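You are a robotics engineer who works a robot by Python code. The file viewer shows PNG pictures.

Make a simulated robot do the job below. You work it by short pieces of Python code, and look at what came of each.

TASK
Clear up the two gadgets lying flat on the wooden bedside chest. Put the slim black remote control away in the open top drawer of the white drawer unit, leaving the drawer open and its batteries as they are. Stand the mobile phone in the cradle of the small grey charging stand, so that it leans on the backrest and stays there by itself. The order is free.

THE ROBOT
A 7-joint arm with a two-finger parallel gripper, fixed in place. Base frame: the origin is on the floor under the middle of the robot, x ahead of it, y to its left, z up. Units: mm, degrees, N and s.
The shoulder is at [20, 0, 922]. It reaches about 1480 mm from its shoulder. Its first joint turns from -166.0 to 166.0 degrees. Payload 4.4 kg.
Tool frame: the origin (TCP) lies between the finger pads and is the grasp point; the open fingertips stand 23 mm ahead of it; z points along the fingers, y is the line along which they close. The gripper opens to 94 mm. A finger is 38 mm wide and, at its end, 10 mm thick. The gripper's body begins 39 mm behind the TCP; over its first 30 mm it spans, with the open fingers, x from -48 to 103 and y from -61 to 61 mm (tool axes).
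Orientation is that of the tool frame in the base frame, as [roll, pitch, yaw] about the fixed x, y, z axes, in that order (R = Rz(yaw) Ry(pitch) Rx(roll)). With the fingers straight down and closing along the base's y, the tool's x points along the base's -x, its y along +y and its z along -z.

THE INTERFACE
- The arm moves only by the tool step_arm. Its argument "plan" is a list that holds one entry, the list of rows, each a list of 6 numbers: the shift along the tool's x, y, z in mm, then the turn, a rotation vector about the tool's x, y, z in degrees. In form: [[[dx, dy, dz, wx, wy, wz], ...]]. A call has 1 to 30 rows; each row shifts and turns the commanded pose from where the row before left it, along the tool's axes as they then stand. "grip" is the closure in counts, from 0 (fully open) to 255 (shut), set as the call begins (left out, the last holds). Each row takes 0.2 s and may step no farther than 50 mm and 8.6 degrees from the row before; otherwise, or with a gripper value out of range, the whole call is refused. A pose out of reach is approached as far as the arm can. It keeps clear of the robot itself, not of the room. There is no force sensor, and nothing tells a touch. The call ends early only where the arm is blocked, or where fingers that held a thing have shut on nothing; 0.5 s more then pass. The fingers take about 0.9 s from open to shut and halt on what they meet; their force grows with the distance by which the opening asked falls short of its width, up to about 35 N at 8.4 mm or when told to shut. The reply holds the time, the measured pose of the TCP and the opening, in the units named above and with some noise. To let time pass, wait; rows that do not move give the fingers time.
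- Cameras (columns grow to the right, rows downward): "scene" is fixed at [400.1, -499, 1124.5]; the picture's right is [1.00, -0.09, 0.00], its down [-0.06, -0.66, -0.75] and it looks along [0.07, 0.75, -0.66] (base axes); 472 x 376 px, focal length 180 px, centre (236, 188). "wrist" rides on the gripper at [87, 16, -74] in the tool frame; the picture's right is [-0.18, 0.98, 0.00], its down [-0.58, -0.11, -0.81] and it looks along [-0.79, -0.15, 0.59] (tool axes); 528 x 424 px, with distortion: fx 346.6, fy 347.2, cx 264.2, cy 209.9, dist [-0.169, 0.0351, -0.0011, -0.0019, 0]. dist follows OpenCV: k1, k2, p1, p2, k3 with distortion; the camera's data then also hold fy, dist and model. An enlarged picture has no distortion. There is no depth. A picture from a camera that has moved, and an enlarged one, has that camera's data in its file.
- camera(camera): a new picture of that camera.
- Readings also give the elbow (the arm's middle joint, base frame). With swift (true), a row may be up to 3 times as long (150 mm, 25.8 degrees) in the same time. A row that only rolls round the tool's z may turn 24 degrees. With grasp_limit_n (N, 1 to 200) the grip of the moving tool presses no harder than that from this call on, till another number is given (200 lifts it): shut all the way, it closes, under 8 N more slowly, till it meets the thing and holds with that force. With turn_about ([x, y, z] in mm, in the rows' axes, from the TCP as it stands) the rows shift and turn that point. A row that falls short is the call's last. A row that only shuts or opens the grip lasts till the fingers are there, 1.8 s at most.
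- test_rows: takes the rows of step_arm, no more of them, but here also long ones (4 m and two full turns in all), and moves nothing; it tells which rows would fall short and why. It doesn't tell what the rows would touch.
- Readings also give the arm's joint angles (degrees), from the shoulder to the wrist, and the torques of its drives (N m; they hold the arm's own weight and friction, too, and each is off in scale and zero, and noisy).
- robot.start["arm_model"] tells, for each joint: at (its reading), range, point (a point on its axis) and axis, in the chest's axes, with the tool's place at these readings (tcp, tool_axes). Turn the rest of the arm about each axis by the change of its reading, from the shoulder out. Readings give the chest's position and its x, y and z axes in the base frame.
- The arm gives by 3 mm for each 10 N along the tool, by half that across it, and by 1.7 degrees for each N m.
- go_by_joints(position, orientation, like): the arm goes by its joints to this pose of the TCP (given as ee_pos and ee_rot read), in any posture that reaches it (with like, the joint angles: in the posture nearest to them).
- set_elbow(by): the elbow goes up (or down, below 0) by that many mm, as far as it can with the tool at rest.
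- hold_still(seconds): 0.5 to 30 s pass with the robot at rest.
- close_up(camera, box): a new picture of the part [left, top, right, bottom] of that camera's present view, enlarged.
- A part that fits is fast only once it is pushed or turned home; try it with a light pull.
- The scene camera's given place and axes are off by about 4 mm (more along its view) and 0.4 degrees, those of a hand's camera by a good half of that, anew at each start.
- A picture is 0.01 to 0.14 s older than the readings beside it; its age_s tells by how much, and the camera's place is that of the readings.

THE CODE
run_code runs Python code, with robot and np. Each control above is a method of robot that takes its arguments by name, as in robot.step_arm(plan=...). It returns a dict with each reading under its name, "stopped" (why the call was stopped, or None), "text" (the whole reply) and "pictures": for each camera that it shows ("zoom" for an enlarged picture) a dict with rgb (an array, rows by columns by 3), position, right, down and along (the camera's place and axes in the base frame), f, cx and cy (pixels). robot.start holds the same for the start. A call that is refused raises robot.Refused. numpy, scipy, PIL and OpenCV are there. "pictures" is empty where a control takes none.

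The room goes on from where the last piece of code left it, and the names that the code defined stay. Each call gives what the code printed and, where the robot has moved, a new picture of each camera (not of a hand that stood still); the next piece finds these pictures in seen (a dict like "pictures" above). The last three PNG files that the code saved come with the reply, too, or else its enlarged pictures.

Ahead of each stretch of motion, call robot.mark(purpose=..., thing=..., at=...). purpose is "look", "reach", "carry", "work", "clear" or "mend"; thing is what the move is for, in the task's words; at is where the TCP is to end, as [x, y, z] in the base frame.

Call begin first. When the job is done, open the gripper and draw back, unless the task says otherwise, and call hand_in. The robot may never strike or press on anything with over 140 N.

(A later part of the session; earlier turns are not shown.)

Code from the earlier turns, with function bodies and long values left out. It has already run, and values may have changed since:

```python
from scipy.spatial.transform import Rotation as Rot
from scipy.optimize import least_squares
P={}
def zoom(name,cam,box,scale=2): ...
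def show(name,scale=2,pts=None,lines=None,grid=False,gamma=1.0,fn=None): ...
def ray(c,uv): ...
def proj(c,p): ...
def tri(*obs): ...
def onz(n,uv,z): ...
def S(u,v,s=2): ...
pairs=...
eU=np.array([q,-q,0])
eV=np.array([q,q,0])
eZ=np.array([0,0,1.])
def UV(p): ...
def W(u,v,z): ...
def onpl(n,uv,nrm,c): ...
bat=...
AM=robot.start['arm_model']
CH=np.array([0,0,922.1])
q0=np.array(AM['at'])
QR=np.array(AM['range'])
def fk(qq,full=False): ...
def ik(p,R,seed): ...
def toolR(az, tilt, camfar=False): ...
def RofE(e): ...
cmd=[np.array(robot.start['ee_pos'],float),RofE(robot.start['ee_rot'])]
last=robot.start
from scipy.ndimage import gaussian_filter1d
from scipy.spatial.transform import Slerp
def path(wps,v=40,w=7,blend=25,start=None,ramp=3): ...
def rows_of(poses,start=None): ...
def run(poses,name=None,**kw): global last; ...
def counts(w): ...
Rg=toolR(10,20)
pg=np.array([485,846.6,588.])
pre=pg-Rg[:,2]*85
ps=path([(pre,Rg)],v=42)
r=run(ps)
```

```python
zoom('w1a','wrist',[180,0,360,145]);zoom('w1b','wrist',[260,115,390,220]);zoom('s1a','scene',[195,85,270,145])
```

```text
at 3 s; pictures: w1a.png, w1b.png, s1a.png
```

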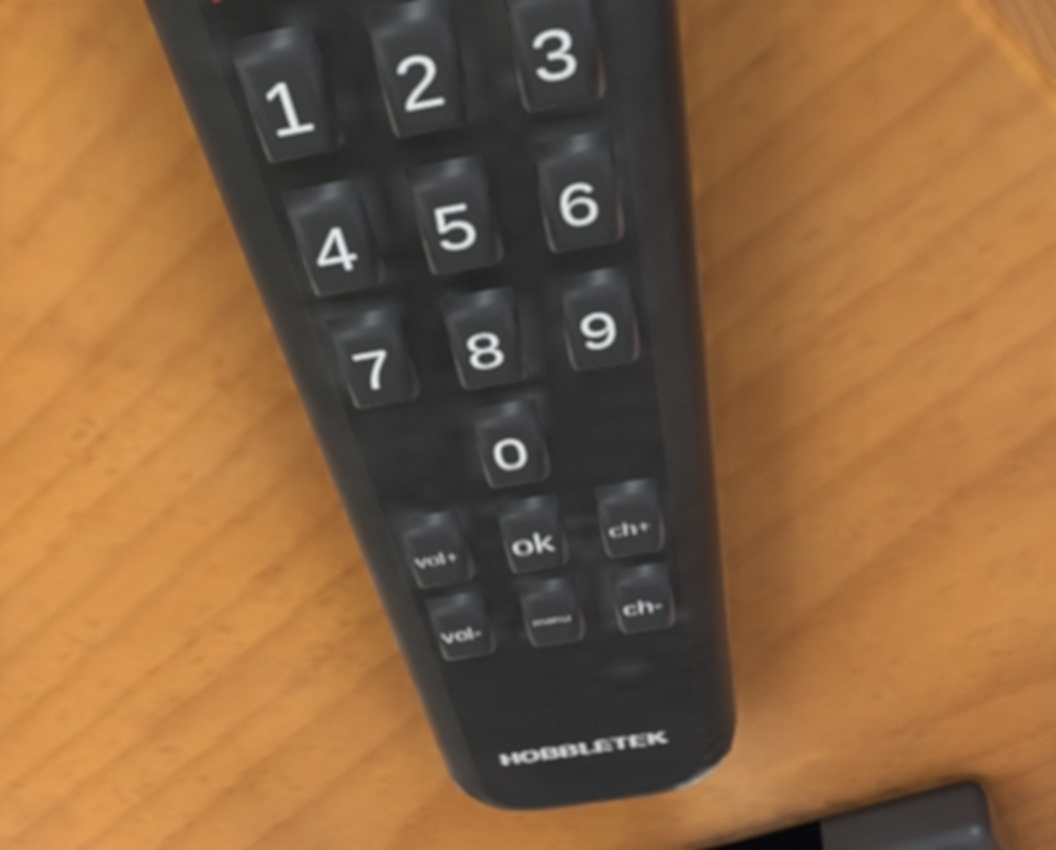

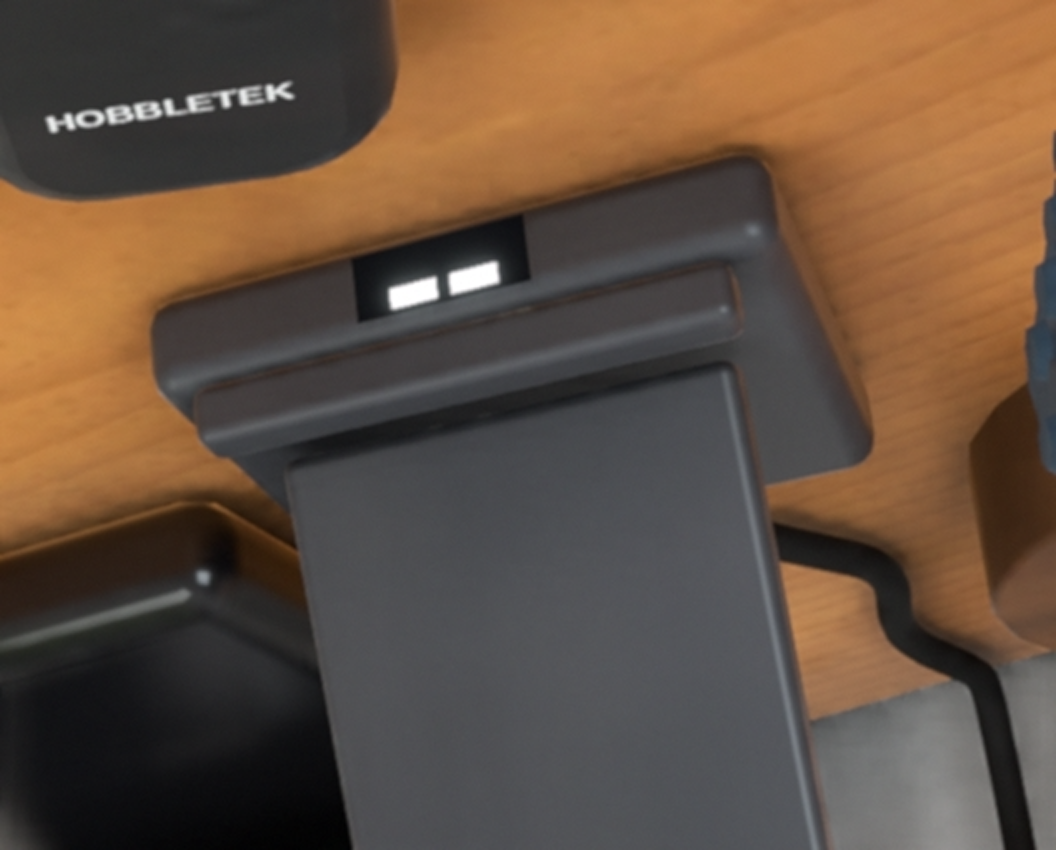

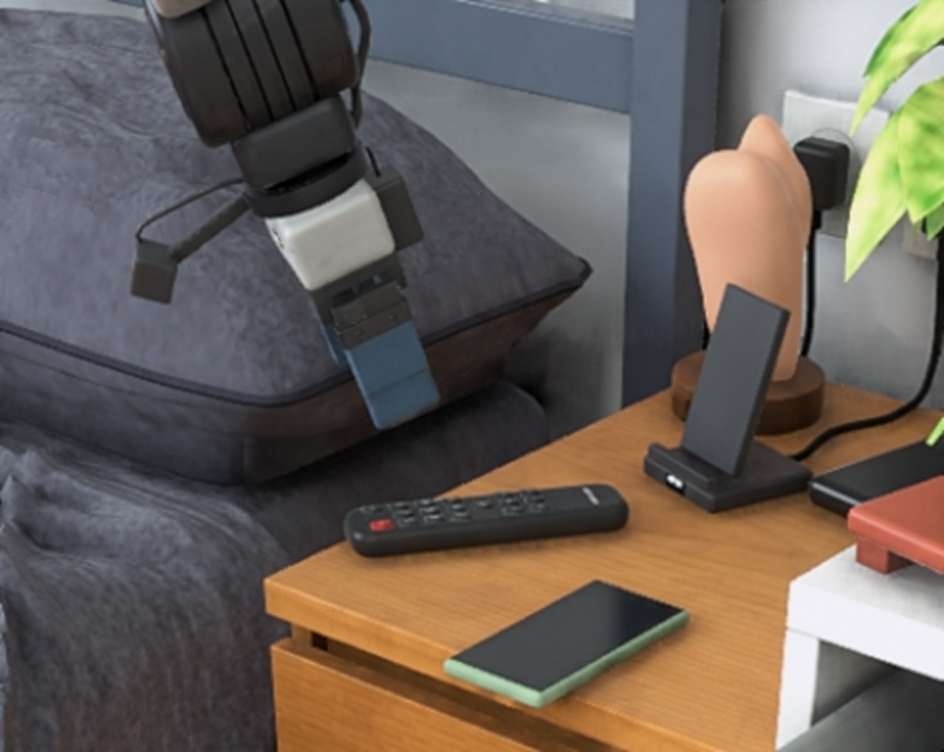

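```python
OBS={}
def add(k,**o):
    OBS.setdefault(k,{}).update({n:S(*uv) for n,uv in o.items()})
for k,(a,b) in pairs.items(): add(k,sa=a,wa=b)
add('k1',wc=(385,374),w1a=(288,110));add('k2',wc=(451,358),w1a=(420,84));add('k3',wc=(518,342),w1a=(554,56))
add('k4',wc=(408,430),w1a=(336,250));add('k6',wc=(539,400),w1a=(578,205));add('k8',wc=(495,470),w1a=(485,351));add('k9',wc=(560,456),w1a=(598,330))
add('k0',wc=(515,522),w1a=(510,455));add('ok',wc=(536,572),w1a=(533,545));add('logo',wc=(592,708),w1a=(583,748),w1b=(170,107))
add('led',wc=(764,806),w1b=(444,285),sb=(289,594))
add('dispBL',wc=(805,769),w1b=(523,214));add('dispBR',wc=(716,796),w1b=(352,259))
add('red',wc=(357,312));add('foot',sf=(288,560),wb=(490,175))
def isw(n): return n[0]=='w'
def corr(c,x):
    B=np.c_[c['right'],c['down'],c['along']]
    u,_,vt=np.linalg.svd(B);B=u@vt
    B2=B@Rot.from_rotvec(np.radians(x[3:6])).as_matrix()
    d=dict(c);d['position']=np.array(c['position'])+B@x[:3];d['right'],d['down'],d['along']=B2.T
    return d
RAW={};FIX=[]
def BA(verbose=True):
    global XW,XS,PT
    for n in P:
        if n not in RAW or RAW[n]['rgb'] is not P[n]['rgb']: RAW[n]=P[n]
    ks=[k for k in OBS if len(OBS[k])>1]
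    wn=sorted({n for k in ks for n in OBS[k] if isw(n)})
    p0=np.array([tri(*OBS[k].items())[0] for k in ks])
    def cams(x):
        C={}
        for n in RAW:
            if isw(n): C[n]=corr(RAW[n],x[:6]+(x[12+6*wn.index(n):18+6*wn.index(n)] if n in wn else 0))
            else: C[n]=corr(RAW[n],x[6:12])
        return C
    m=12+6*len(wn)
    def f(x):
        C=cams(x);r=[x[:3]/2,x[3:6]/.22,x[6:9]/[4,4,7],x[9:12]/.4,x[12:m]/np.tile([.3,.3,.3,.05,.05,.05],len(wn))]
        pp=x[m:].reshape(-1,3)
        for k,p in zip(ks,pp):
            for n,uv in OBS[k].items(): r.append((proj(C[n],p)-uv)/1.0)
        for n,uv,p,sg in FIX: r.append((proj(C[n],p)-uv)/sg)
        return np.concatenate(r)
    s=least_squares(f,np.r_[np.zeros(m),p0.ravel()],loss='soft_l1',f_scale=2)
    XW,XS=s.x[:6],s.x[6:12];P.update(cams(s.x));PT=dict(zip(ks,s.x[m:].reshape(-1,3)))
    print('wrist',XW,'scene',XS,'cost',s.cost)
    if verbose:
        for k in ks: print(k,PT[k],UV(PT[k]),[round(float(np.linalg.norm(proj(P[n],PT[k])-uv)),1) for n,uv in OBS[k].items()])
for n in ('w0','wa','wb','wc','w1','w1a','w1b'):print(n,P[n]['position'],P[n]['along']*100)
BA()
zoom('w1c','wrist',[0,30,200,190]);zoom('w1d','wrist',[330,60,510,240])
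```

```text
w0 [107.6 843.9 884.9] [ 79.13 -14.76 -59.33]
wa [107.6 843.9 884.9] [ 79.13 -14.76 -59.33]
wb [107.6 843.9 884.9] [ 79.13 -14.76 -59.33]
wc [107.6 843.9 884.9] [ 79.13 -14.76 -59.33]
w1 [348.6 839.6 707.4] [ 95.7    1.76 -28.97]
w1a [348.6 839.6 707.4] [ 95.7    1.76 -28.97]
w1b [348.6 839.6 707.4] [ 95.7    1.76 -28.97]
wrist [ 0.13  0.25 -0.93 -0.19 -0.11  0.06] scene [ 1.9   0.67  2.51 -0.15  0.58  0.28] cost 4.316739386192882
chestFL [387.29 799.12 549.9 ] [-291.21  838.92  549.9 ] [0.2, 0.1]
chestFLlow [386.4  798.59 530.14] [-291.46  837.92  530.14] [0.2, 0.1]
red [457.04 826.54 569.31] [-261.28  907.62  569.31] [0.0, 0.6, 0.3]
phNL [486.57 665.33 559.39] [-126.41  814.52  559.39] [0.3, 0.2]
phNR [531.01 620.15 559.48] [-63.03 813.99 559.48] [0.0, 0.0]
phFR [624.25 713.86 558.79] [-63.37 946.18 558.79] [0.0, 0.0]
phFL [579.04 757.64 559.37] [-126.29  945.17  559.37] [0.2, 0.1]
logo [588.57 861.28 567.61] [-192.84 1025.19  567.61] [0.4, 0.4, 0.4, 0.3, 0.0]
led [648.06 898.23 559.33] [-176.9  1093.39  559.33] [0.2, 0.1, 0.2, 0.1, 0.3]
k1 [474.74 829.55 568.76] [-250.89  922.27  568.76] [0.3, 0.1]
k2 [473.03 841.33 568.42] [-260.43  929.39  568.42] [0.0, 0.0]
k3 [470.33 853.02 569.02] [-270.6   935.75  569.02] [0.0, 0.0]
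k4 [491.31 832.37 568.26] [-241.17  935.99  568.26] [0.5, 0.3]
k6 [486.25 855.78 569.24] [-261.3   948.96  569.24] [0.1, 0.0]
k8 [505.36 846.88 568.6 ] [-241.49  956.18  568.6 ] [0.1, 0.1]
k9 [502.26 858.59 569.44] [-251.96  962.26  569.44] [0.4, 0.2]
k0 [520.48 849.57 569.57] [-232.7   968.77  569.57] [0.3, 0.2]
ok [536.61 852.52 569.77] [-223.38  982.26  569.77] [0.2, 0.1]
dispBL [646.79 908.57 551.06] [-185.1  1099.8   551.06] [0.8, 0.4]
dispBR [654.16 888.39 552.  ] [-165.63 1090.75  552.  ] [0.9, 0.5]
foot [620.16 436.6    2.17] [129.8  747.24   2.17] [0.1, 0.0]
at 3 s; pictures: w1c.png, w1d.png
```

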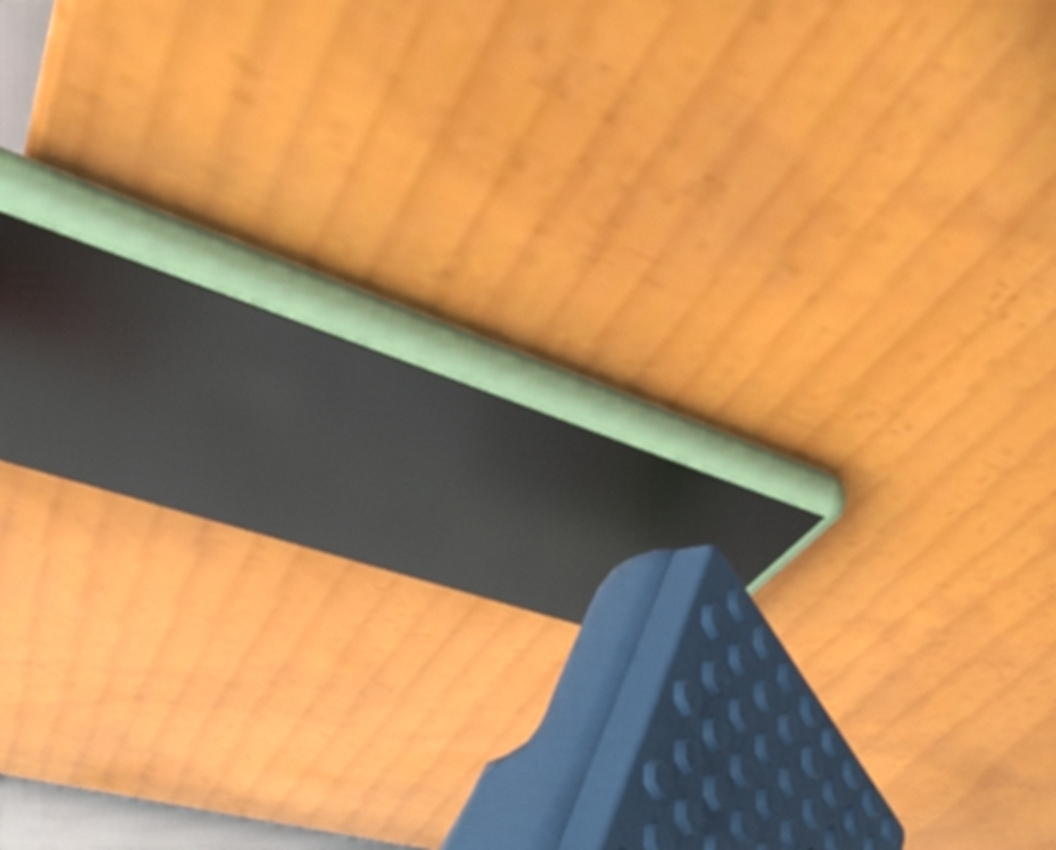

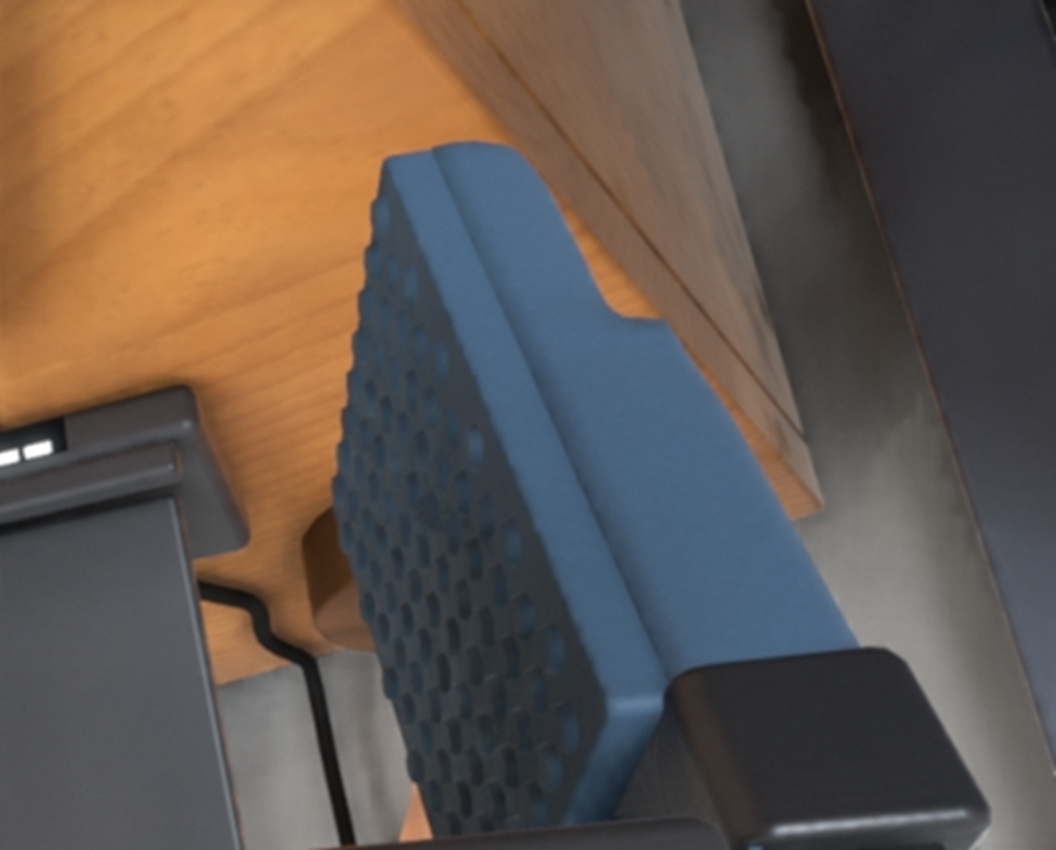

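```python
p1=np.array(last['ee_pos']);R1=RofE(last['ee_rot'])
for n,uv in [('w1c',(712,546)),('w1c',(903,835)),('w1d',(388,158)),('w1d',(335,485))]:
    p=onpl(n,S(*uv),R1[:,2],p1@R1[:,2]+23);print(R1.T@(p-p1))
for n,uv,pp,RR in [('s1a',(380,429),p1,R1),('s1a',(440,403),p1,R1),('sd',(422,733),np.array(robot.start['ee_pos']),RofE(robot.start['ee_rot'])),('sd',(488,733),np.array(robot.start['ee_pos']),RofE(robot.start['ee_rot']))]:
    p=onpl(n,S(*uv),RR[:,1],pp@RR[:,1]-56);print(RR.T@(p-pp))
add('phFL',w1c=(823,517));BA(False)
for p in [(290,270),(497,730),(550,205),(705,680)]: print(onz('wc',S(*p),560))
for p in [(145,0),(450,775),(680,0),(736,720)]: print(onz('w1a',S(*p),561))
print('near end bottom',onz('wc',S(395,160),552),'far',onz('w1a',S(610,800),566))
```

```text
[ 18.18 -46.87  23.  ]
[-18.82 -46.62  23.  ]
[18.87 48.45 23.  ]
[-15.32  48.3   23.  ]
[ 17.68 -56.    21.23]
[-19.23 -56.    22.66]
[ 18.37 -56.    20.96]
[-19.95 -56.    21.89]
wrist [ 0.22  0.28 -1.   -0.2  -0.11  0.06] scene [ 1.99  0.69  1.93 -0.16  0.6   0.27] cost 4.446810293362457
[454.79 815.94 560.  ]
[605.03 841.71 560.  ]
[447.24 860.67 560.  ]
[594.23 885.54 560.  ]
[470.06 817.84 561.  ]
[606.15 841.41 561.  ]
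[472.4  864.99 561.  ]
[594.05 885.58 561.  ]
near end bottom [439.93 835.96 552.  ] far [607.83 866.68 566.  ]
at 3 s; pictures: none, as the robot has not moved
```

```python
print('feet',UV(onz('sf',S(288,560),0)),UV(onz('sf',S(511,695),0)))
print('top',UV(onz('sf',S(327,114),700)),UV(onz('sf',S(684,230),700)))
for V0 in (435,445):print('front panel',[UV(onpl('se',S(*p),eV,V0)) for p in [(57,272),(63,428),(646,543),(602,709),(236,388),(412,473)]])
for U0 in (160,170):
  print('left wall',U0,[UV(onpl('se',S(*p),eU,U0)) for p in [(140,283),(445,83),(220,320),(515,107)]])
print('right wall',[UV(onpl('se',S(*p),eU,468)) for p in [(665,525),(915,245),(633,655),(868,378)]])
for z in (590,600):
    print(z)
    for a,b in bat: print('  ',UV(onz('se',S(*a),z)),UV(onz('se',S(*b),z)))
```

```text
feet [129.51 748.47   0.  ] [494.07 746.68   0.  ]
top [129.55 748.6  700.  ] [493.5  748.87 700.  ]
front panel [array([161.14, 435.  , 683.76]), array([160.2 , 435.  , 586.07]), array([478.67, 435.  , 684.69]), array([478.73, 435.  , 586.42]), array([272.77, 435.  , 665.23]), array([370.23, 435.  , 664.51])]
front panel [array([151.68, 445.  , 675.03]), array([150.73, 445.  , 575.39]), array([475.53, 445.  , 675.98]), array([475.59, 445.  , 575.76]), array([265.54, 445.  , 656.13]), array([364.94, 445.  , 655.4 ])]
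left wall 160 [array([160.  , 499.96, 644.55]), array([160.  , 805.98, 643.19]), array([160.  , 572.26, 583.16]), array([160.  , 911.35, 585.2 ])]
left wall 170 [array([170.  , 488.05, 654.58]), array([170.  , 787.65, 653.25]), array([170.  , 558.83, 594.48]), array([170.  , 890.81, 596.47])]
right wall [array([468.  , 488.21, 652.32]), array([468.  , 789.03, 651.1 ]), array([468.  , 493.58, 566.95]), array([468.  , 789.43, 561.71])]
590
   [204.58 713.27 590.  ] [203.65 759.26 590.  ]
   [270.63 716.08 590.  ] [273.84 762.72 590.  ]
   [196.2  613.04 590.  ] [197.57 658.82 590.  ]
   [270.76 611.6  590.  ] [272.86 658.6  590.  ]
   [349.73 611.35 590.  ] [349.49 658.88 590.  ]
   [418.98 610.33 590.  ] [421.72 658.99 590.  ]
   [199.63 555.65 590.  ] [199.63 555.65 590.  ]
   [275.46 556.15 590.  ] [275.46 556.15 590.  ]
600
   [212.69 698.61 600.  ] [211.78 743.73 600.  ]
   [277.51 701.36 600.  ] [280.65 747.13 600.  ]
   [204.46 600.25 600.  ] [205.81 645.18 600.  ]
   [277.63 598.84 600.  ] [279.69 644.97 600.  ]
   [355.12 598.6  600.  ] [354.88 645.23 600.  ]
   [423.06 597.6  600.  ] [425.75 645.35 600.  ]
   [207.83 543.94 600.  ] [207.83 543.94 600.  ]
   [282.24 544.43 600.  ] [282.24 544.43 600.  ]
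at 3 s; pictures: none, as the robot has not moved
```

```python
Rg=toolR(9.7,25);pg=np.array([483.5,843.4,581.3])
robot.mark(purpose='reach',thing='slim black remote control',at=pg.tolist())
ps=path([(pg,Rg)],v=25,ramp=2)
r=run(ps,grip=counts(66))
zoom('s2a','scene',[200,100,260,148]);zoom('w2b','wrist',[200,100,420,270])
```

```text
time: 4.3
ee_pos: [483.2, 842.8, 581.2]
ee_rot: [180.0, 24.9, -170.0]
grip_width: 66.1
joint angles: [-64.9, 38.1, 34.2, 75.7, -51.4, 26.3, 100.7]
joint torques: [-7.46, -62.36, -45.77, -16.57, 0.98, -0.77, 0.3]
elbow: [251.8, 493.6, 1245.5]
joints allow a turn about the tool's z of: [80.0, -280.0]
chest position: [-0.8, 0.4, 922.1]
chest axes: [[1.0, 0.0, 0.0], [0.0, 1.0, 0.0], [0.0, 0.0, 1.0]]
stopped None err [-0.3 -0.6 -0.1] [-0.02  0.1   0.3 ] UV [-254.28  937.62  581.2 ]
at 4 s; pictures: scene, wrist, s2a.png, w2b.png
```

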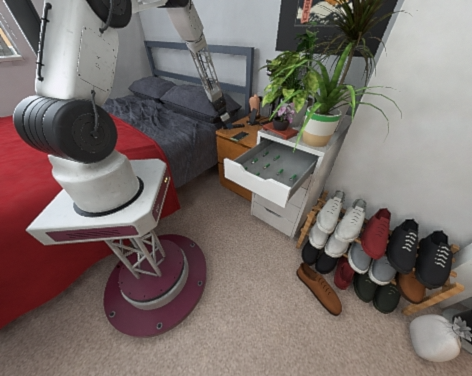

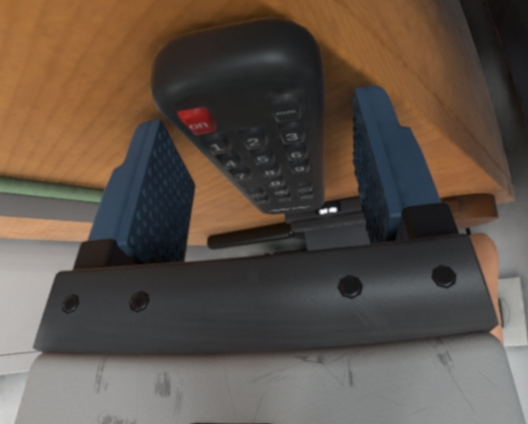

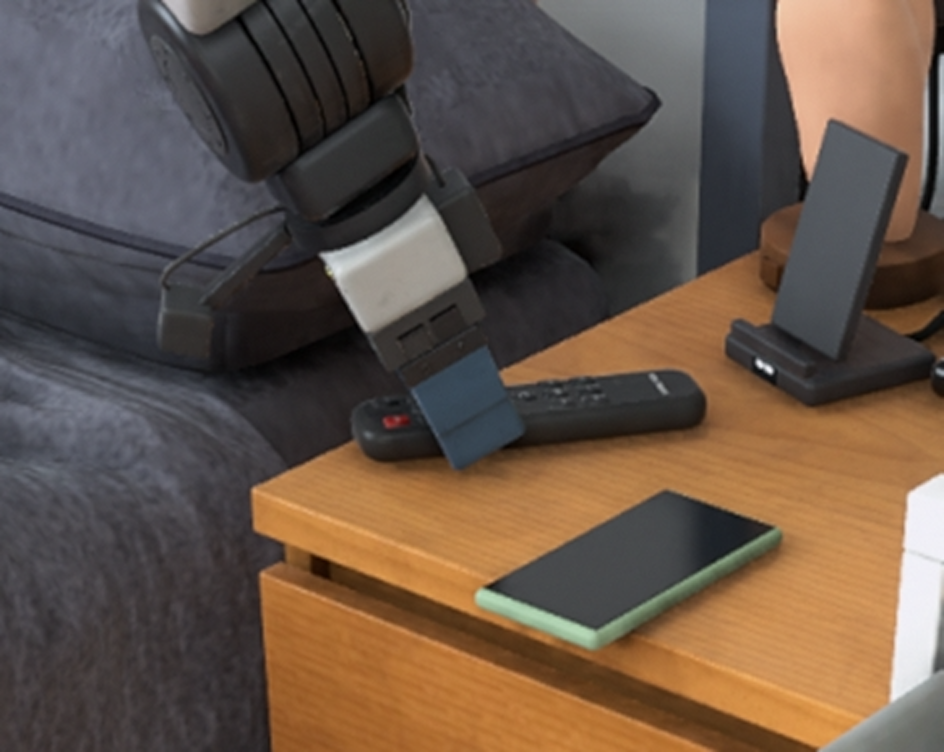

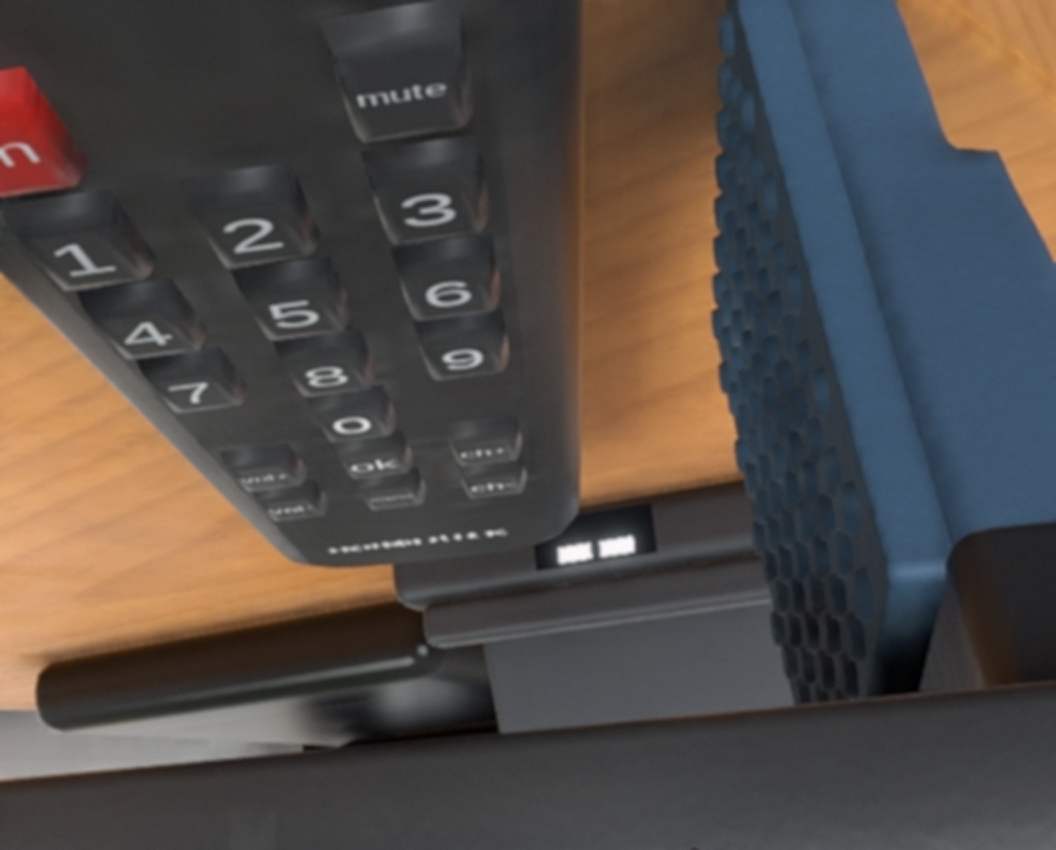

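```python
add('k1',w2b=(82,261));add('k2',w2b=(253,236));add('k3',w2b=(428,210));add('k4',w2b=(147,335));add('k6',w2b=(447,294));add('k8',w2b=(326,377));add('k9',w2b=(462,359));add('k0',w2b=(351,425));add('ok',w2b=(373,465));add('logo',w2b=(418,542));add('led',w2b=(596,549));add('dispBL',w2b=(651,503))
add('dispTL',w2b=(657,551),w1b=(530,279));add('dispTR',w2b=(538,571),w1b=(359,322))
BA()
```

```text
wrist [ 0.02  0.17 -1.66 -0.21 -0.18 -0.03] scene [ 2.46 -0.21  3.67 -0.14  0.5   0.26] cost 6.68540165157091
chestFL [385.99 798.63 551.07] [-291.78  837.65  551.07] [0.2, 0.1]
chestFLlow [385.09 798.06 531.36] [-292.01  836.62  531.36] [0.3, 0.2]
red [455.57 825.95 570.44] [-261.9   906.17  570.44] [0.0, 0.6, 0.3]
phNL [485.3  665.03 560.55] [-127.09  813.41  560.55] [0.2, 0.2]
phNR [529.72 619.88 560.66] [-63.75 812.9  560.66] [0.1, 0.1]
phFR [622.64 713.53 559.92] [-64.27 944.81 559.92] [0.1, 0.1]
phFL [577.67 757.66 560.37] [-127.27  944.22  560.37] [0.1, 0.6, 0.2]
logo [586.67 860.65 568.7 ] [-193.74 1023.41  568.7 ] [0.2, 0.4, 0.3, 1.0, 0.4, 0.1]
led [646.04 897.49 560.4 ] [-177.8  1091.44  560.4 ] [0.2, 0.1, 0.3, 0.1, 0.4, 0.1]
k1 [472.83 828.96 570.34] [-251.82  920.5   570.34] [0.4, 0.4, 0.4]
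k2 [470.97 840.69 570.17] [-261.43  927.48  570.17] [0.3, 0.2, 0.1]
k3 [468.91 852.35 570.08] [-271.13  934.27  570.08] [0.1, 0.1, 0.0]
k4 [488.73 831.86 570.35] [-242.63  933.8   570.35] [0.7, 0.2, 0.1]
k6 [484.9  855.1  570.14] [-261.77  947.52  570.14] [0.0, 0.0, 0.0]
k8 [503.04 846.18 570.3 ] [-242.64  954.04  570.3 ] [0.1, 0.1, 0.1]
k9 [501.01 857.89 570.2 ] [-252.36  960.89  570.2 ] [0.5, 0.2, 0.0]
k0 [519.39 848.91 570.18] [-233.01  967.53  570.18] [0.2, 0.1, 0.0]
ok [535.77 851.85 570.17] [-223.5   981.19  570.17] [0.1, 0.1, 0.1]
dispBL [642.05 907.22 553.64] [-187.5  1095.5   553.64] [1.0, 0.6, 0.2]
dispBR [651.56 887.59 553.39] [-166.9  1088.34  553.39] [0.7, 0.4]
foot [618.29 435.81   5.5 ] [129.03 745.36   5.5 ] [0.1, 0.0]
dispTL [641.41 907.01 562.47] [-187.81 1094.9   562.47] [0.3, 0.2]
dispTR [649.68 887.36 562.98] [-168.06 1086.84  562.98] [0.3, 0.2]
at 4 s; pictures: none, as the robot has not moved
```

```python
r=run([(cmd[0].copy(),cmd[1].copy())],grip=255,grasp_limit_n=30)
P['w2g']=robot.camera(camera='wrist')['pictures']['wrist'];G0=(np.array(r['ee_pos']),RofE(r['ee_rot']))
if 38<r['grip_width']<50:
    robot.mark(purpose='carry',thing='slim black remote control',at=W(350,708,625).tolist())
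    ps=path([(pg+[0,0,50],Rg),(W(-205,860,715),toolR(17,25))],v=35,blend=20,ramp=2)
    r=run(ps)
    P['w3']=robot.camera(camera='wrist')['pictures']['wrist']
    show('w2g',1)
```

```text
time: 5.6
ee_pos: [483.1, 842.8, 581.1]
ee_rot: [180.0, 24.9, -170.1]
grip_width: 45.3
joint angles: [-64.9, 38.1, 34.2, 75.7, -51.4, 26.2, 100.7]
joint torques: [-7.88, -63.87, -44.79, -16.14, 0.97, -0.77, 0.28]
elbow: [251.8, 493.6, 1245.5]
joints allow a turn about the tool's z of: [80.0, -280.0]
chest position: [-0.8, 0.4, 922.1]
chest axes: [[1.0, 0.0, 0.0], [0.0, 1.0, 0.0], [0.0, 0.0, 1.0]]
stopped None err [-0.4 -0.6 -0.2] [-0.02  0.1   0.2 ] UV [-254.35  937.55  581.1 ]
time: 7.4
ee_pos: [462.4, 753.8, 712.7]
ee_rot: [179.8, 24.8, -162.9]
grip_width: 45.3
joint angles: [-63.1, 23.6, 33.5, 90.6, -51.7, 22.5, 92.7]
joint torques: [-8.1, -53.49, -43.15, -17.28, 1.16, -0.82, 0.09]
elbow: [220.1, 397.3, 1375.9]
joints allow a turn about the tool's z of: [90.0, -270.0]
chest position: [-0.8, 0.4, 922.1]
chest axes: [[1.0, 0.0, 0.0], [0.0, 1.0, 0.0], [0.0, 0.0, 1.0]]
stopped None err [-0.75  0.73 -2.3 ] [0.11 0.24 0.18] UV [-206.05  859.98  712.7 ]
at 7 s; pictures: scene, wrist, w2g.png
```

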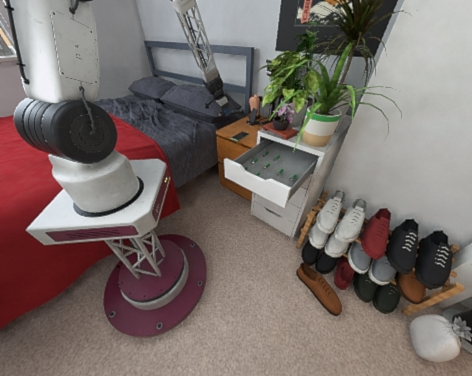

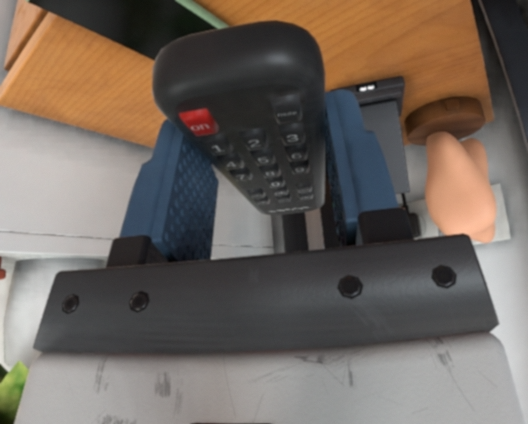

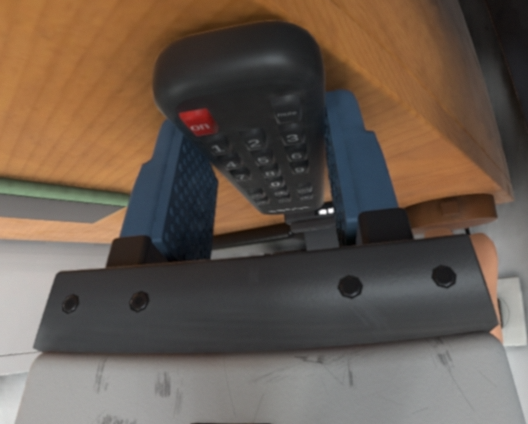

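```python
zoom('w3b','wrist',[300,65,470,205]);zoom('w3c','wrist',[0,0,240,120])
ps=path([(W(-60,660,775),toolR(28,25)),(W(100,530,790),toolR(35,25)),(W(240,520,785),toolR(38,25))],v=45,blend=50)
print(len(ps),robot.test_rows(plan=[rows_of(ps)])['text'])
for p,R in ps:
    f=-R[:,0].copy();f[2]=0;f/=np.linalg.norm(f);print(UV(p),UV(p+130*f))
```

```text
17 every row is in reach
[-198.83  851.48  717.55] [-138.73  966.76  717.55]
[-186.65  834.69  722.59] [-128.42  950.92  722.59]
[-168.3   809.38  730.19] [-112.91  926.99  730.19]
[-143.77  775.55  740.33] [-92.23 894.9  740.33]
[-119.18  741.78  750.43] [-71.54 862.73 750.43]
[-94.17 708.32 760.19] [-50.44 830.74 760.19]
[-67.7  676.   768.77] [-27.77 799.72 768.77]
[-38.55 645.76 775.21] [ -2.19 770.57 775.21]
[ -7.09 617.69 779.59] [ 25.95 743.42 779.59]
[ 25.94 590.64 782.95] [ 55.75 717.17 782.95]
[ 59.89 565.35 785.76] [ 86.56 692.58 785.76]
[ 95.77 544.81 787.62] [119.52 672.62 787.62]
[134.69 531.89 788.  ] [155.9  660.15 788.  ]
[176.17 525.36 787.14] [195.14 653.97 787.14]
[207.99 522.44 786.12] [225.39 651.27 786.12]
[229.22 520.8  785.38] [245.59 649.77 785.38]
[240. 520. 785.] [255.84 649.03 785.  ]
at 7 s; pictures: scene, wrist, w3b.png, w3c.png
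```

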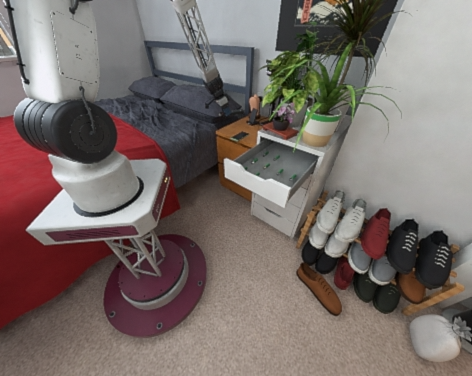

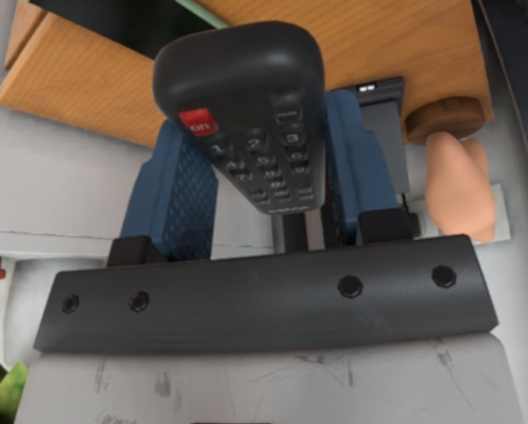

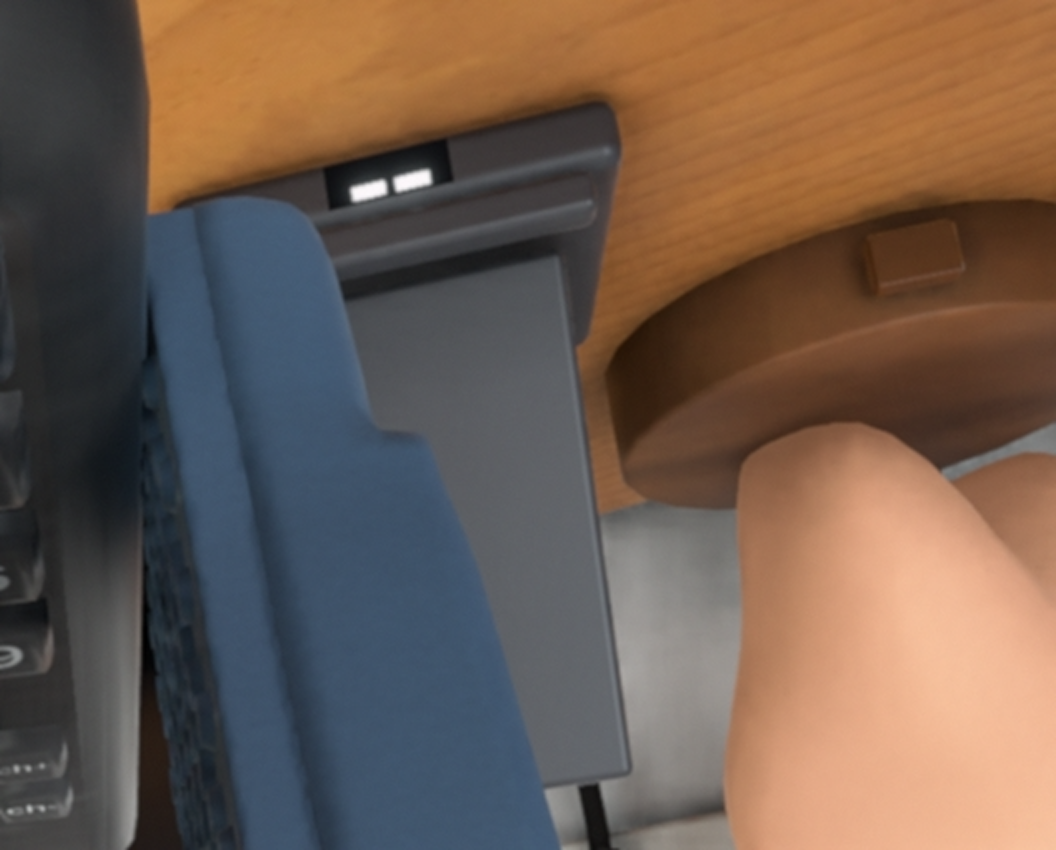

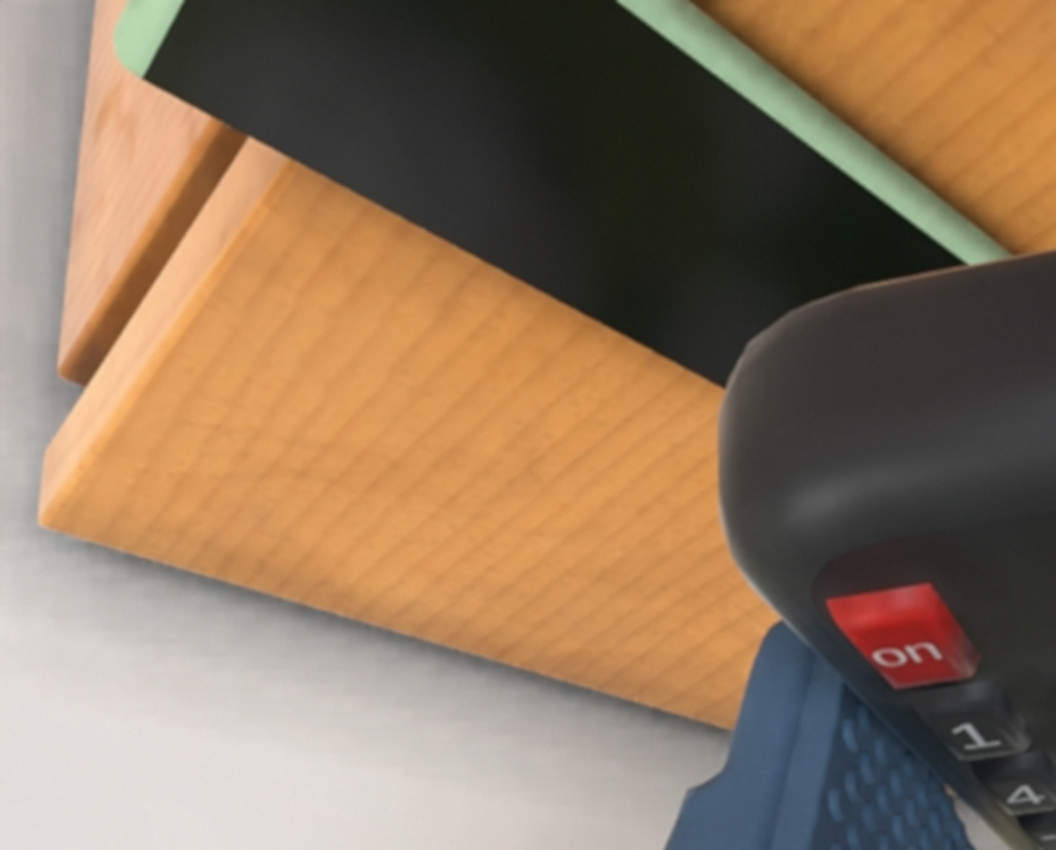

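```python
robot.mark(purpose='carry',thing='slim black remote control',at=W(350,708,625).tolist())
ps=path([(W(-60,670,760),toolR(28,25)),(W(100,545,775),toolR(35,25)),(W(240,525,770),toolR(38,25))],v=45,blend=50)
r=run(ps)
P['w4']=robot.camera(camera='wrist')['pictures']['wrist']
zoom('w4a','wrist',[0,0,264,270]);zoom('w4b','wrist',[290,0,528,250]);zoom('s4a','scene',[200,60,350,210])
```

```text
time: 11.2
ee_pos: [541.6, 201.7, 768.0]
ee_rot: [-180.0, 25.1, -141.7]
grip_width: 45.3
joint angles: [-18.5, -12.9, 53.8, 114.4, -95.9, -8.3, 78.0]
joint torques: [-6.77, -21.6, -35.67, -13.89, 1.18, -0.97, 0.34]
elbow: [191.8, 58.9, 1476.2]
joints allow a turn about the tool's z of: [150.0, -310.0]
chest position: [-0.8, 0.4, 922.1]
chest axes: [[1.0, 0.0, 0.0], [0.0, 1.0, 0.0], [0.0, 0.0, 1.0]]
stopped None err [ 0.66  0.17 -2.  ] [ 0.06 -0.08  0.3 ] UV [240.35 525.59 768.  ]
at 11 s; pictures: scene, wrist, w4a.png, w4b.png, s4a.png
```

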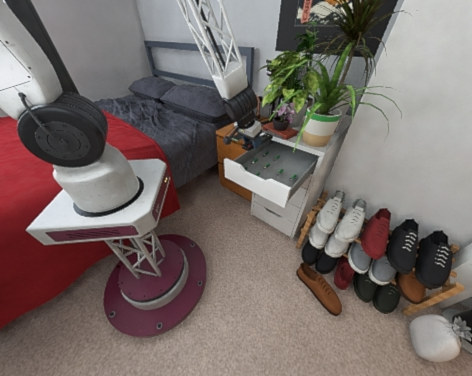

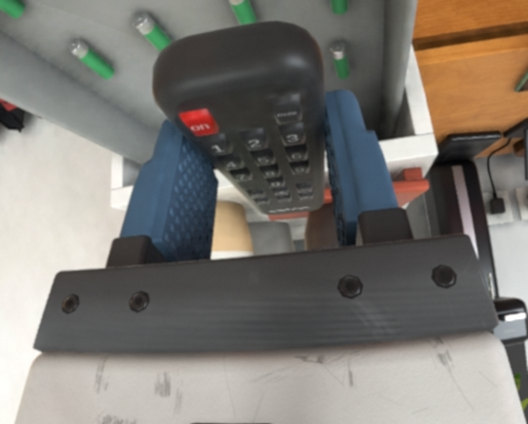

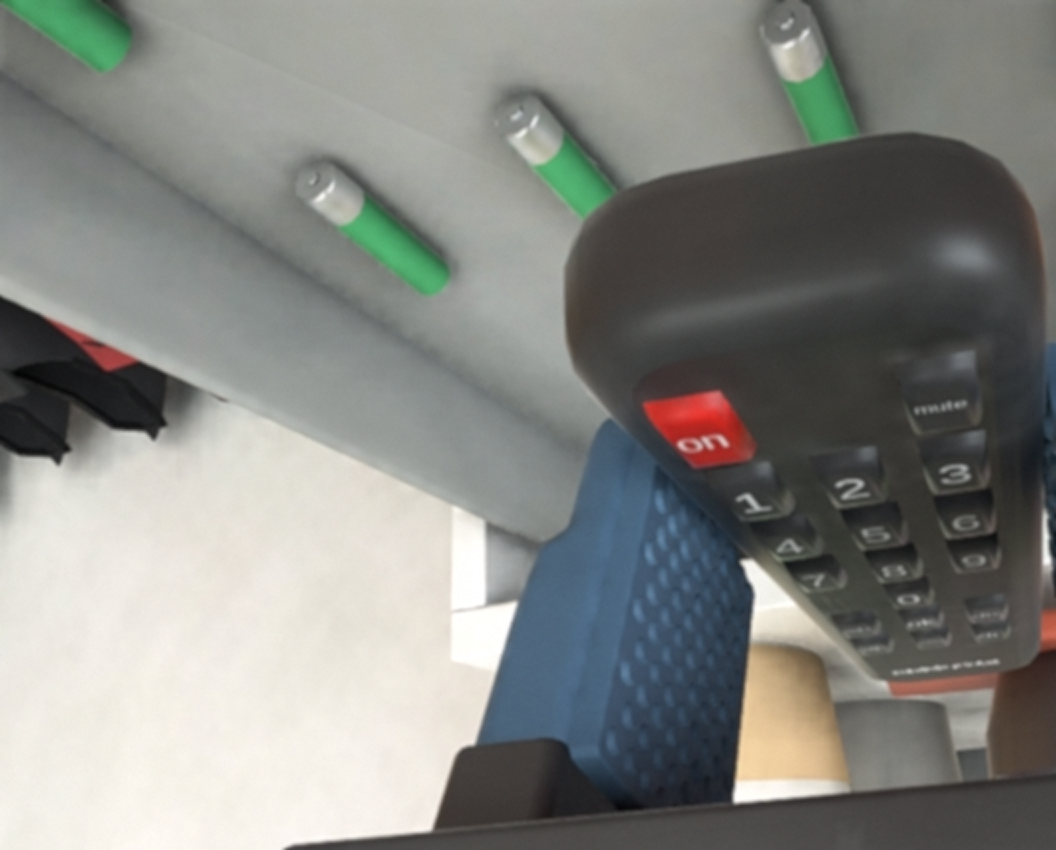

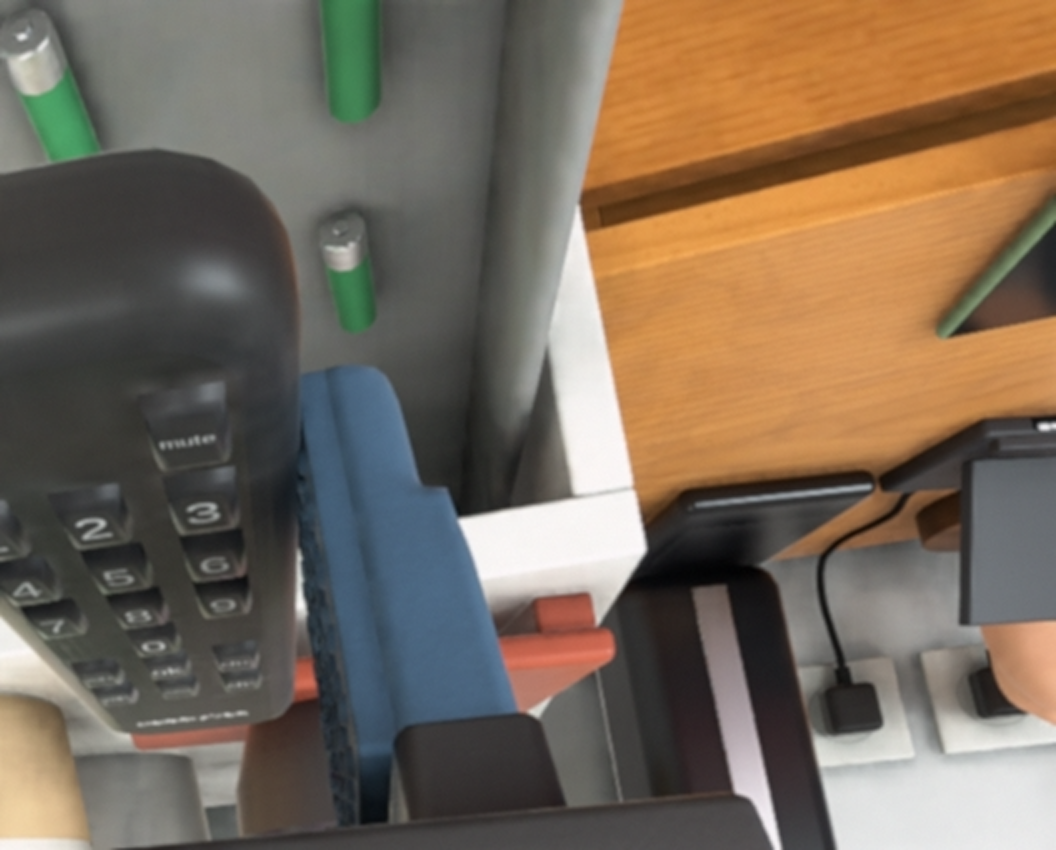

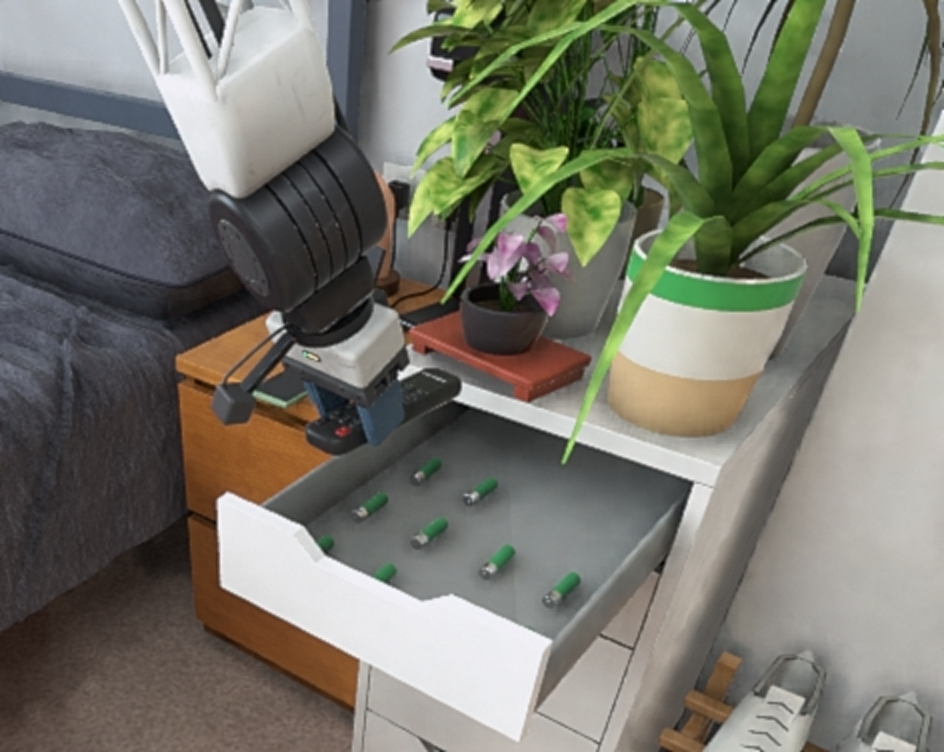

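```python
zoom('s4b','scene',[245,145,305,193])
for name,p in [('tip',(347,617)),('tip2',(165,378))]:
    for v in (450,500,550,600,650,700,740):
        x=onpl('sg',S(*p),eV,v);print(name,UV(x),proj(P['w4'],x))
zoom('w4c','wrist',[440,50,528,200])
```

```text
tip [454.44 450.   824.24] [-1020.85   567.14]
tip [436.87 500.   795.37] [-131.02  291.3 ]
tip [419.3 550.  766.5] [-10.55 240.11]
tip [401.73 600.   737.63] [ 72.52 204.58]
tip [384.16 650.   708.76] [135.21 179.01]
tip [366.59 700.   679.89] [182.46 160.43]
tip [352.54 740.   656.8 ] [212.08 149.07]
tip2 [352.39 450.   902.42] [-4562.45  5322.17]
tip2 [324.94 500.   881.13] [ 19.77 544.14]
tip2 [297.49 550.   859.83] [167.93 429.95]
tip2 [270.03 600.   838.54] [260.11 355.64]
tip2 [242.58 650.   817.24] [319.81 304.13]
tip2 [215.12 700.   795.95] [359.64 268.26]
tip2 [193.16 740.   778.91] [382.61 246.99]
at 11 s; pictures: s4b.png, w4c.png
```

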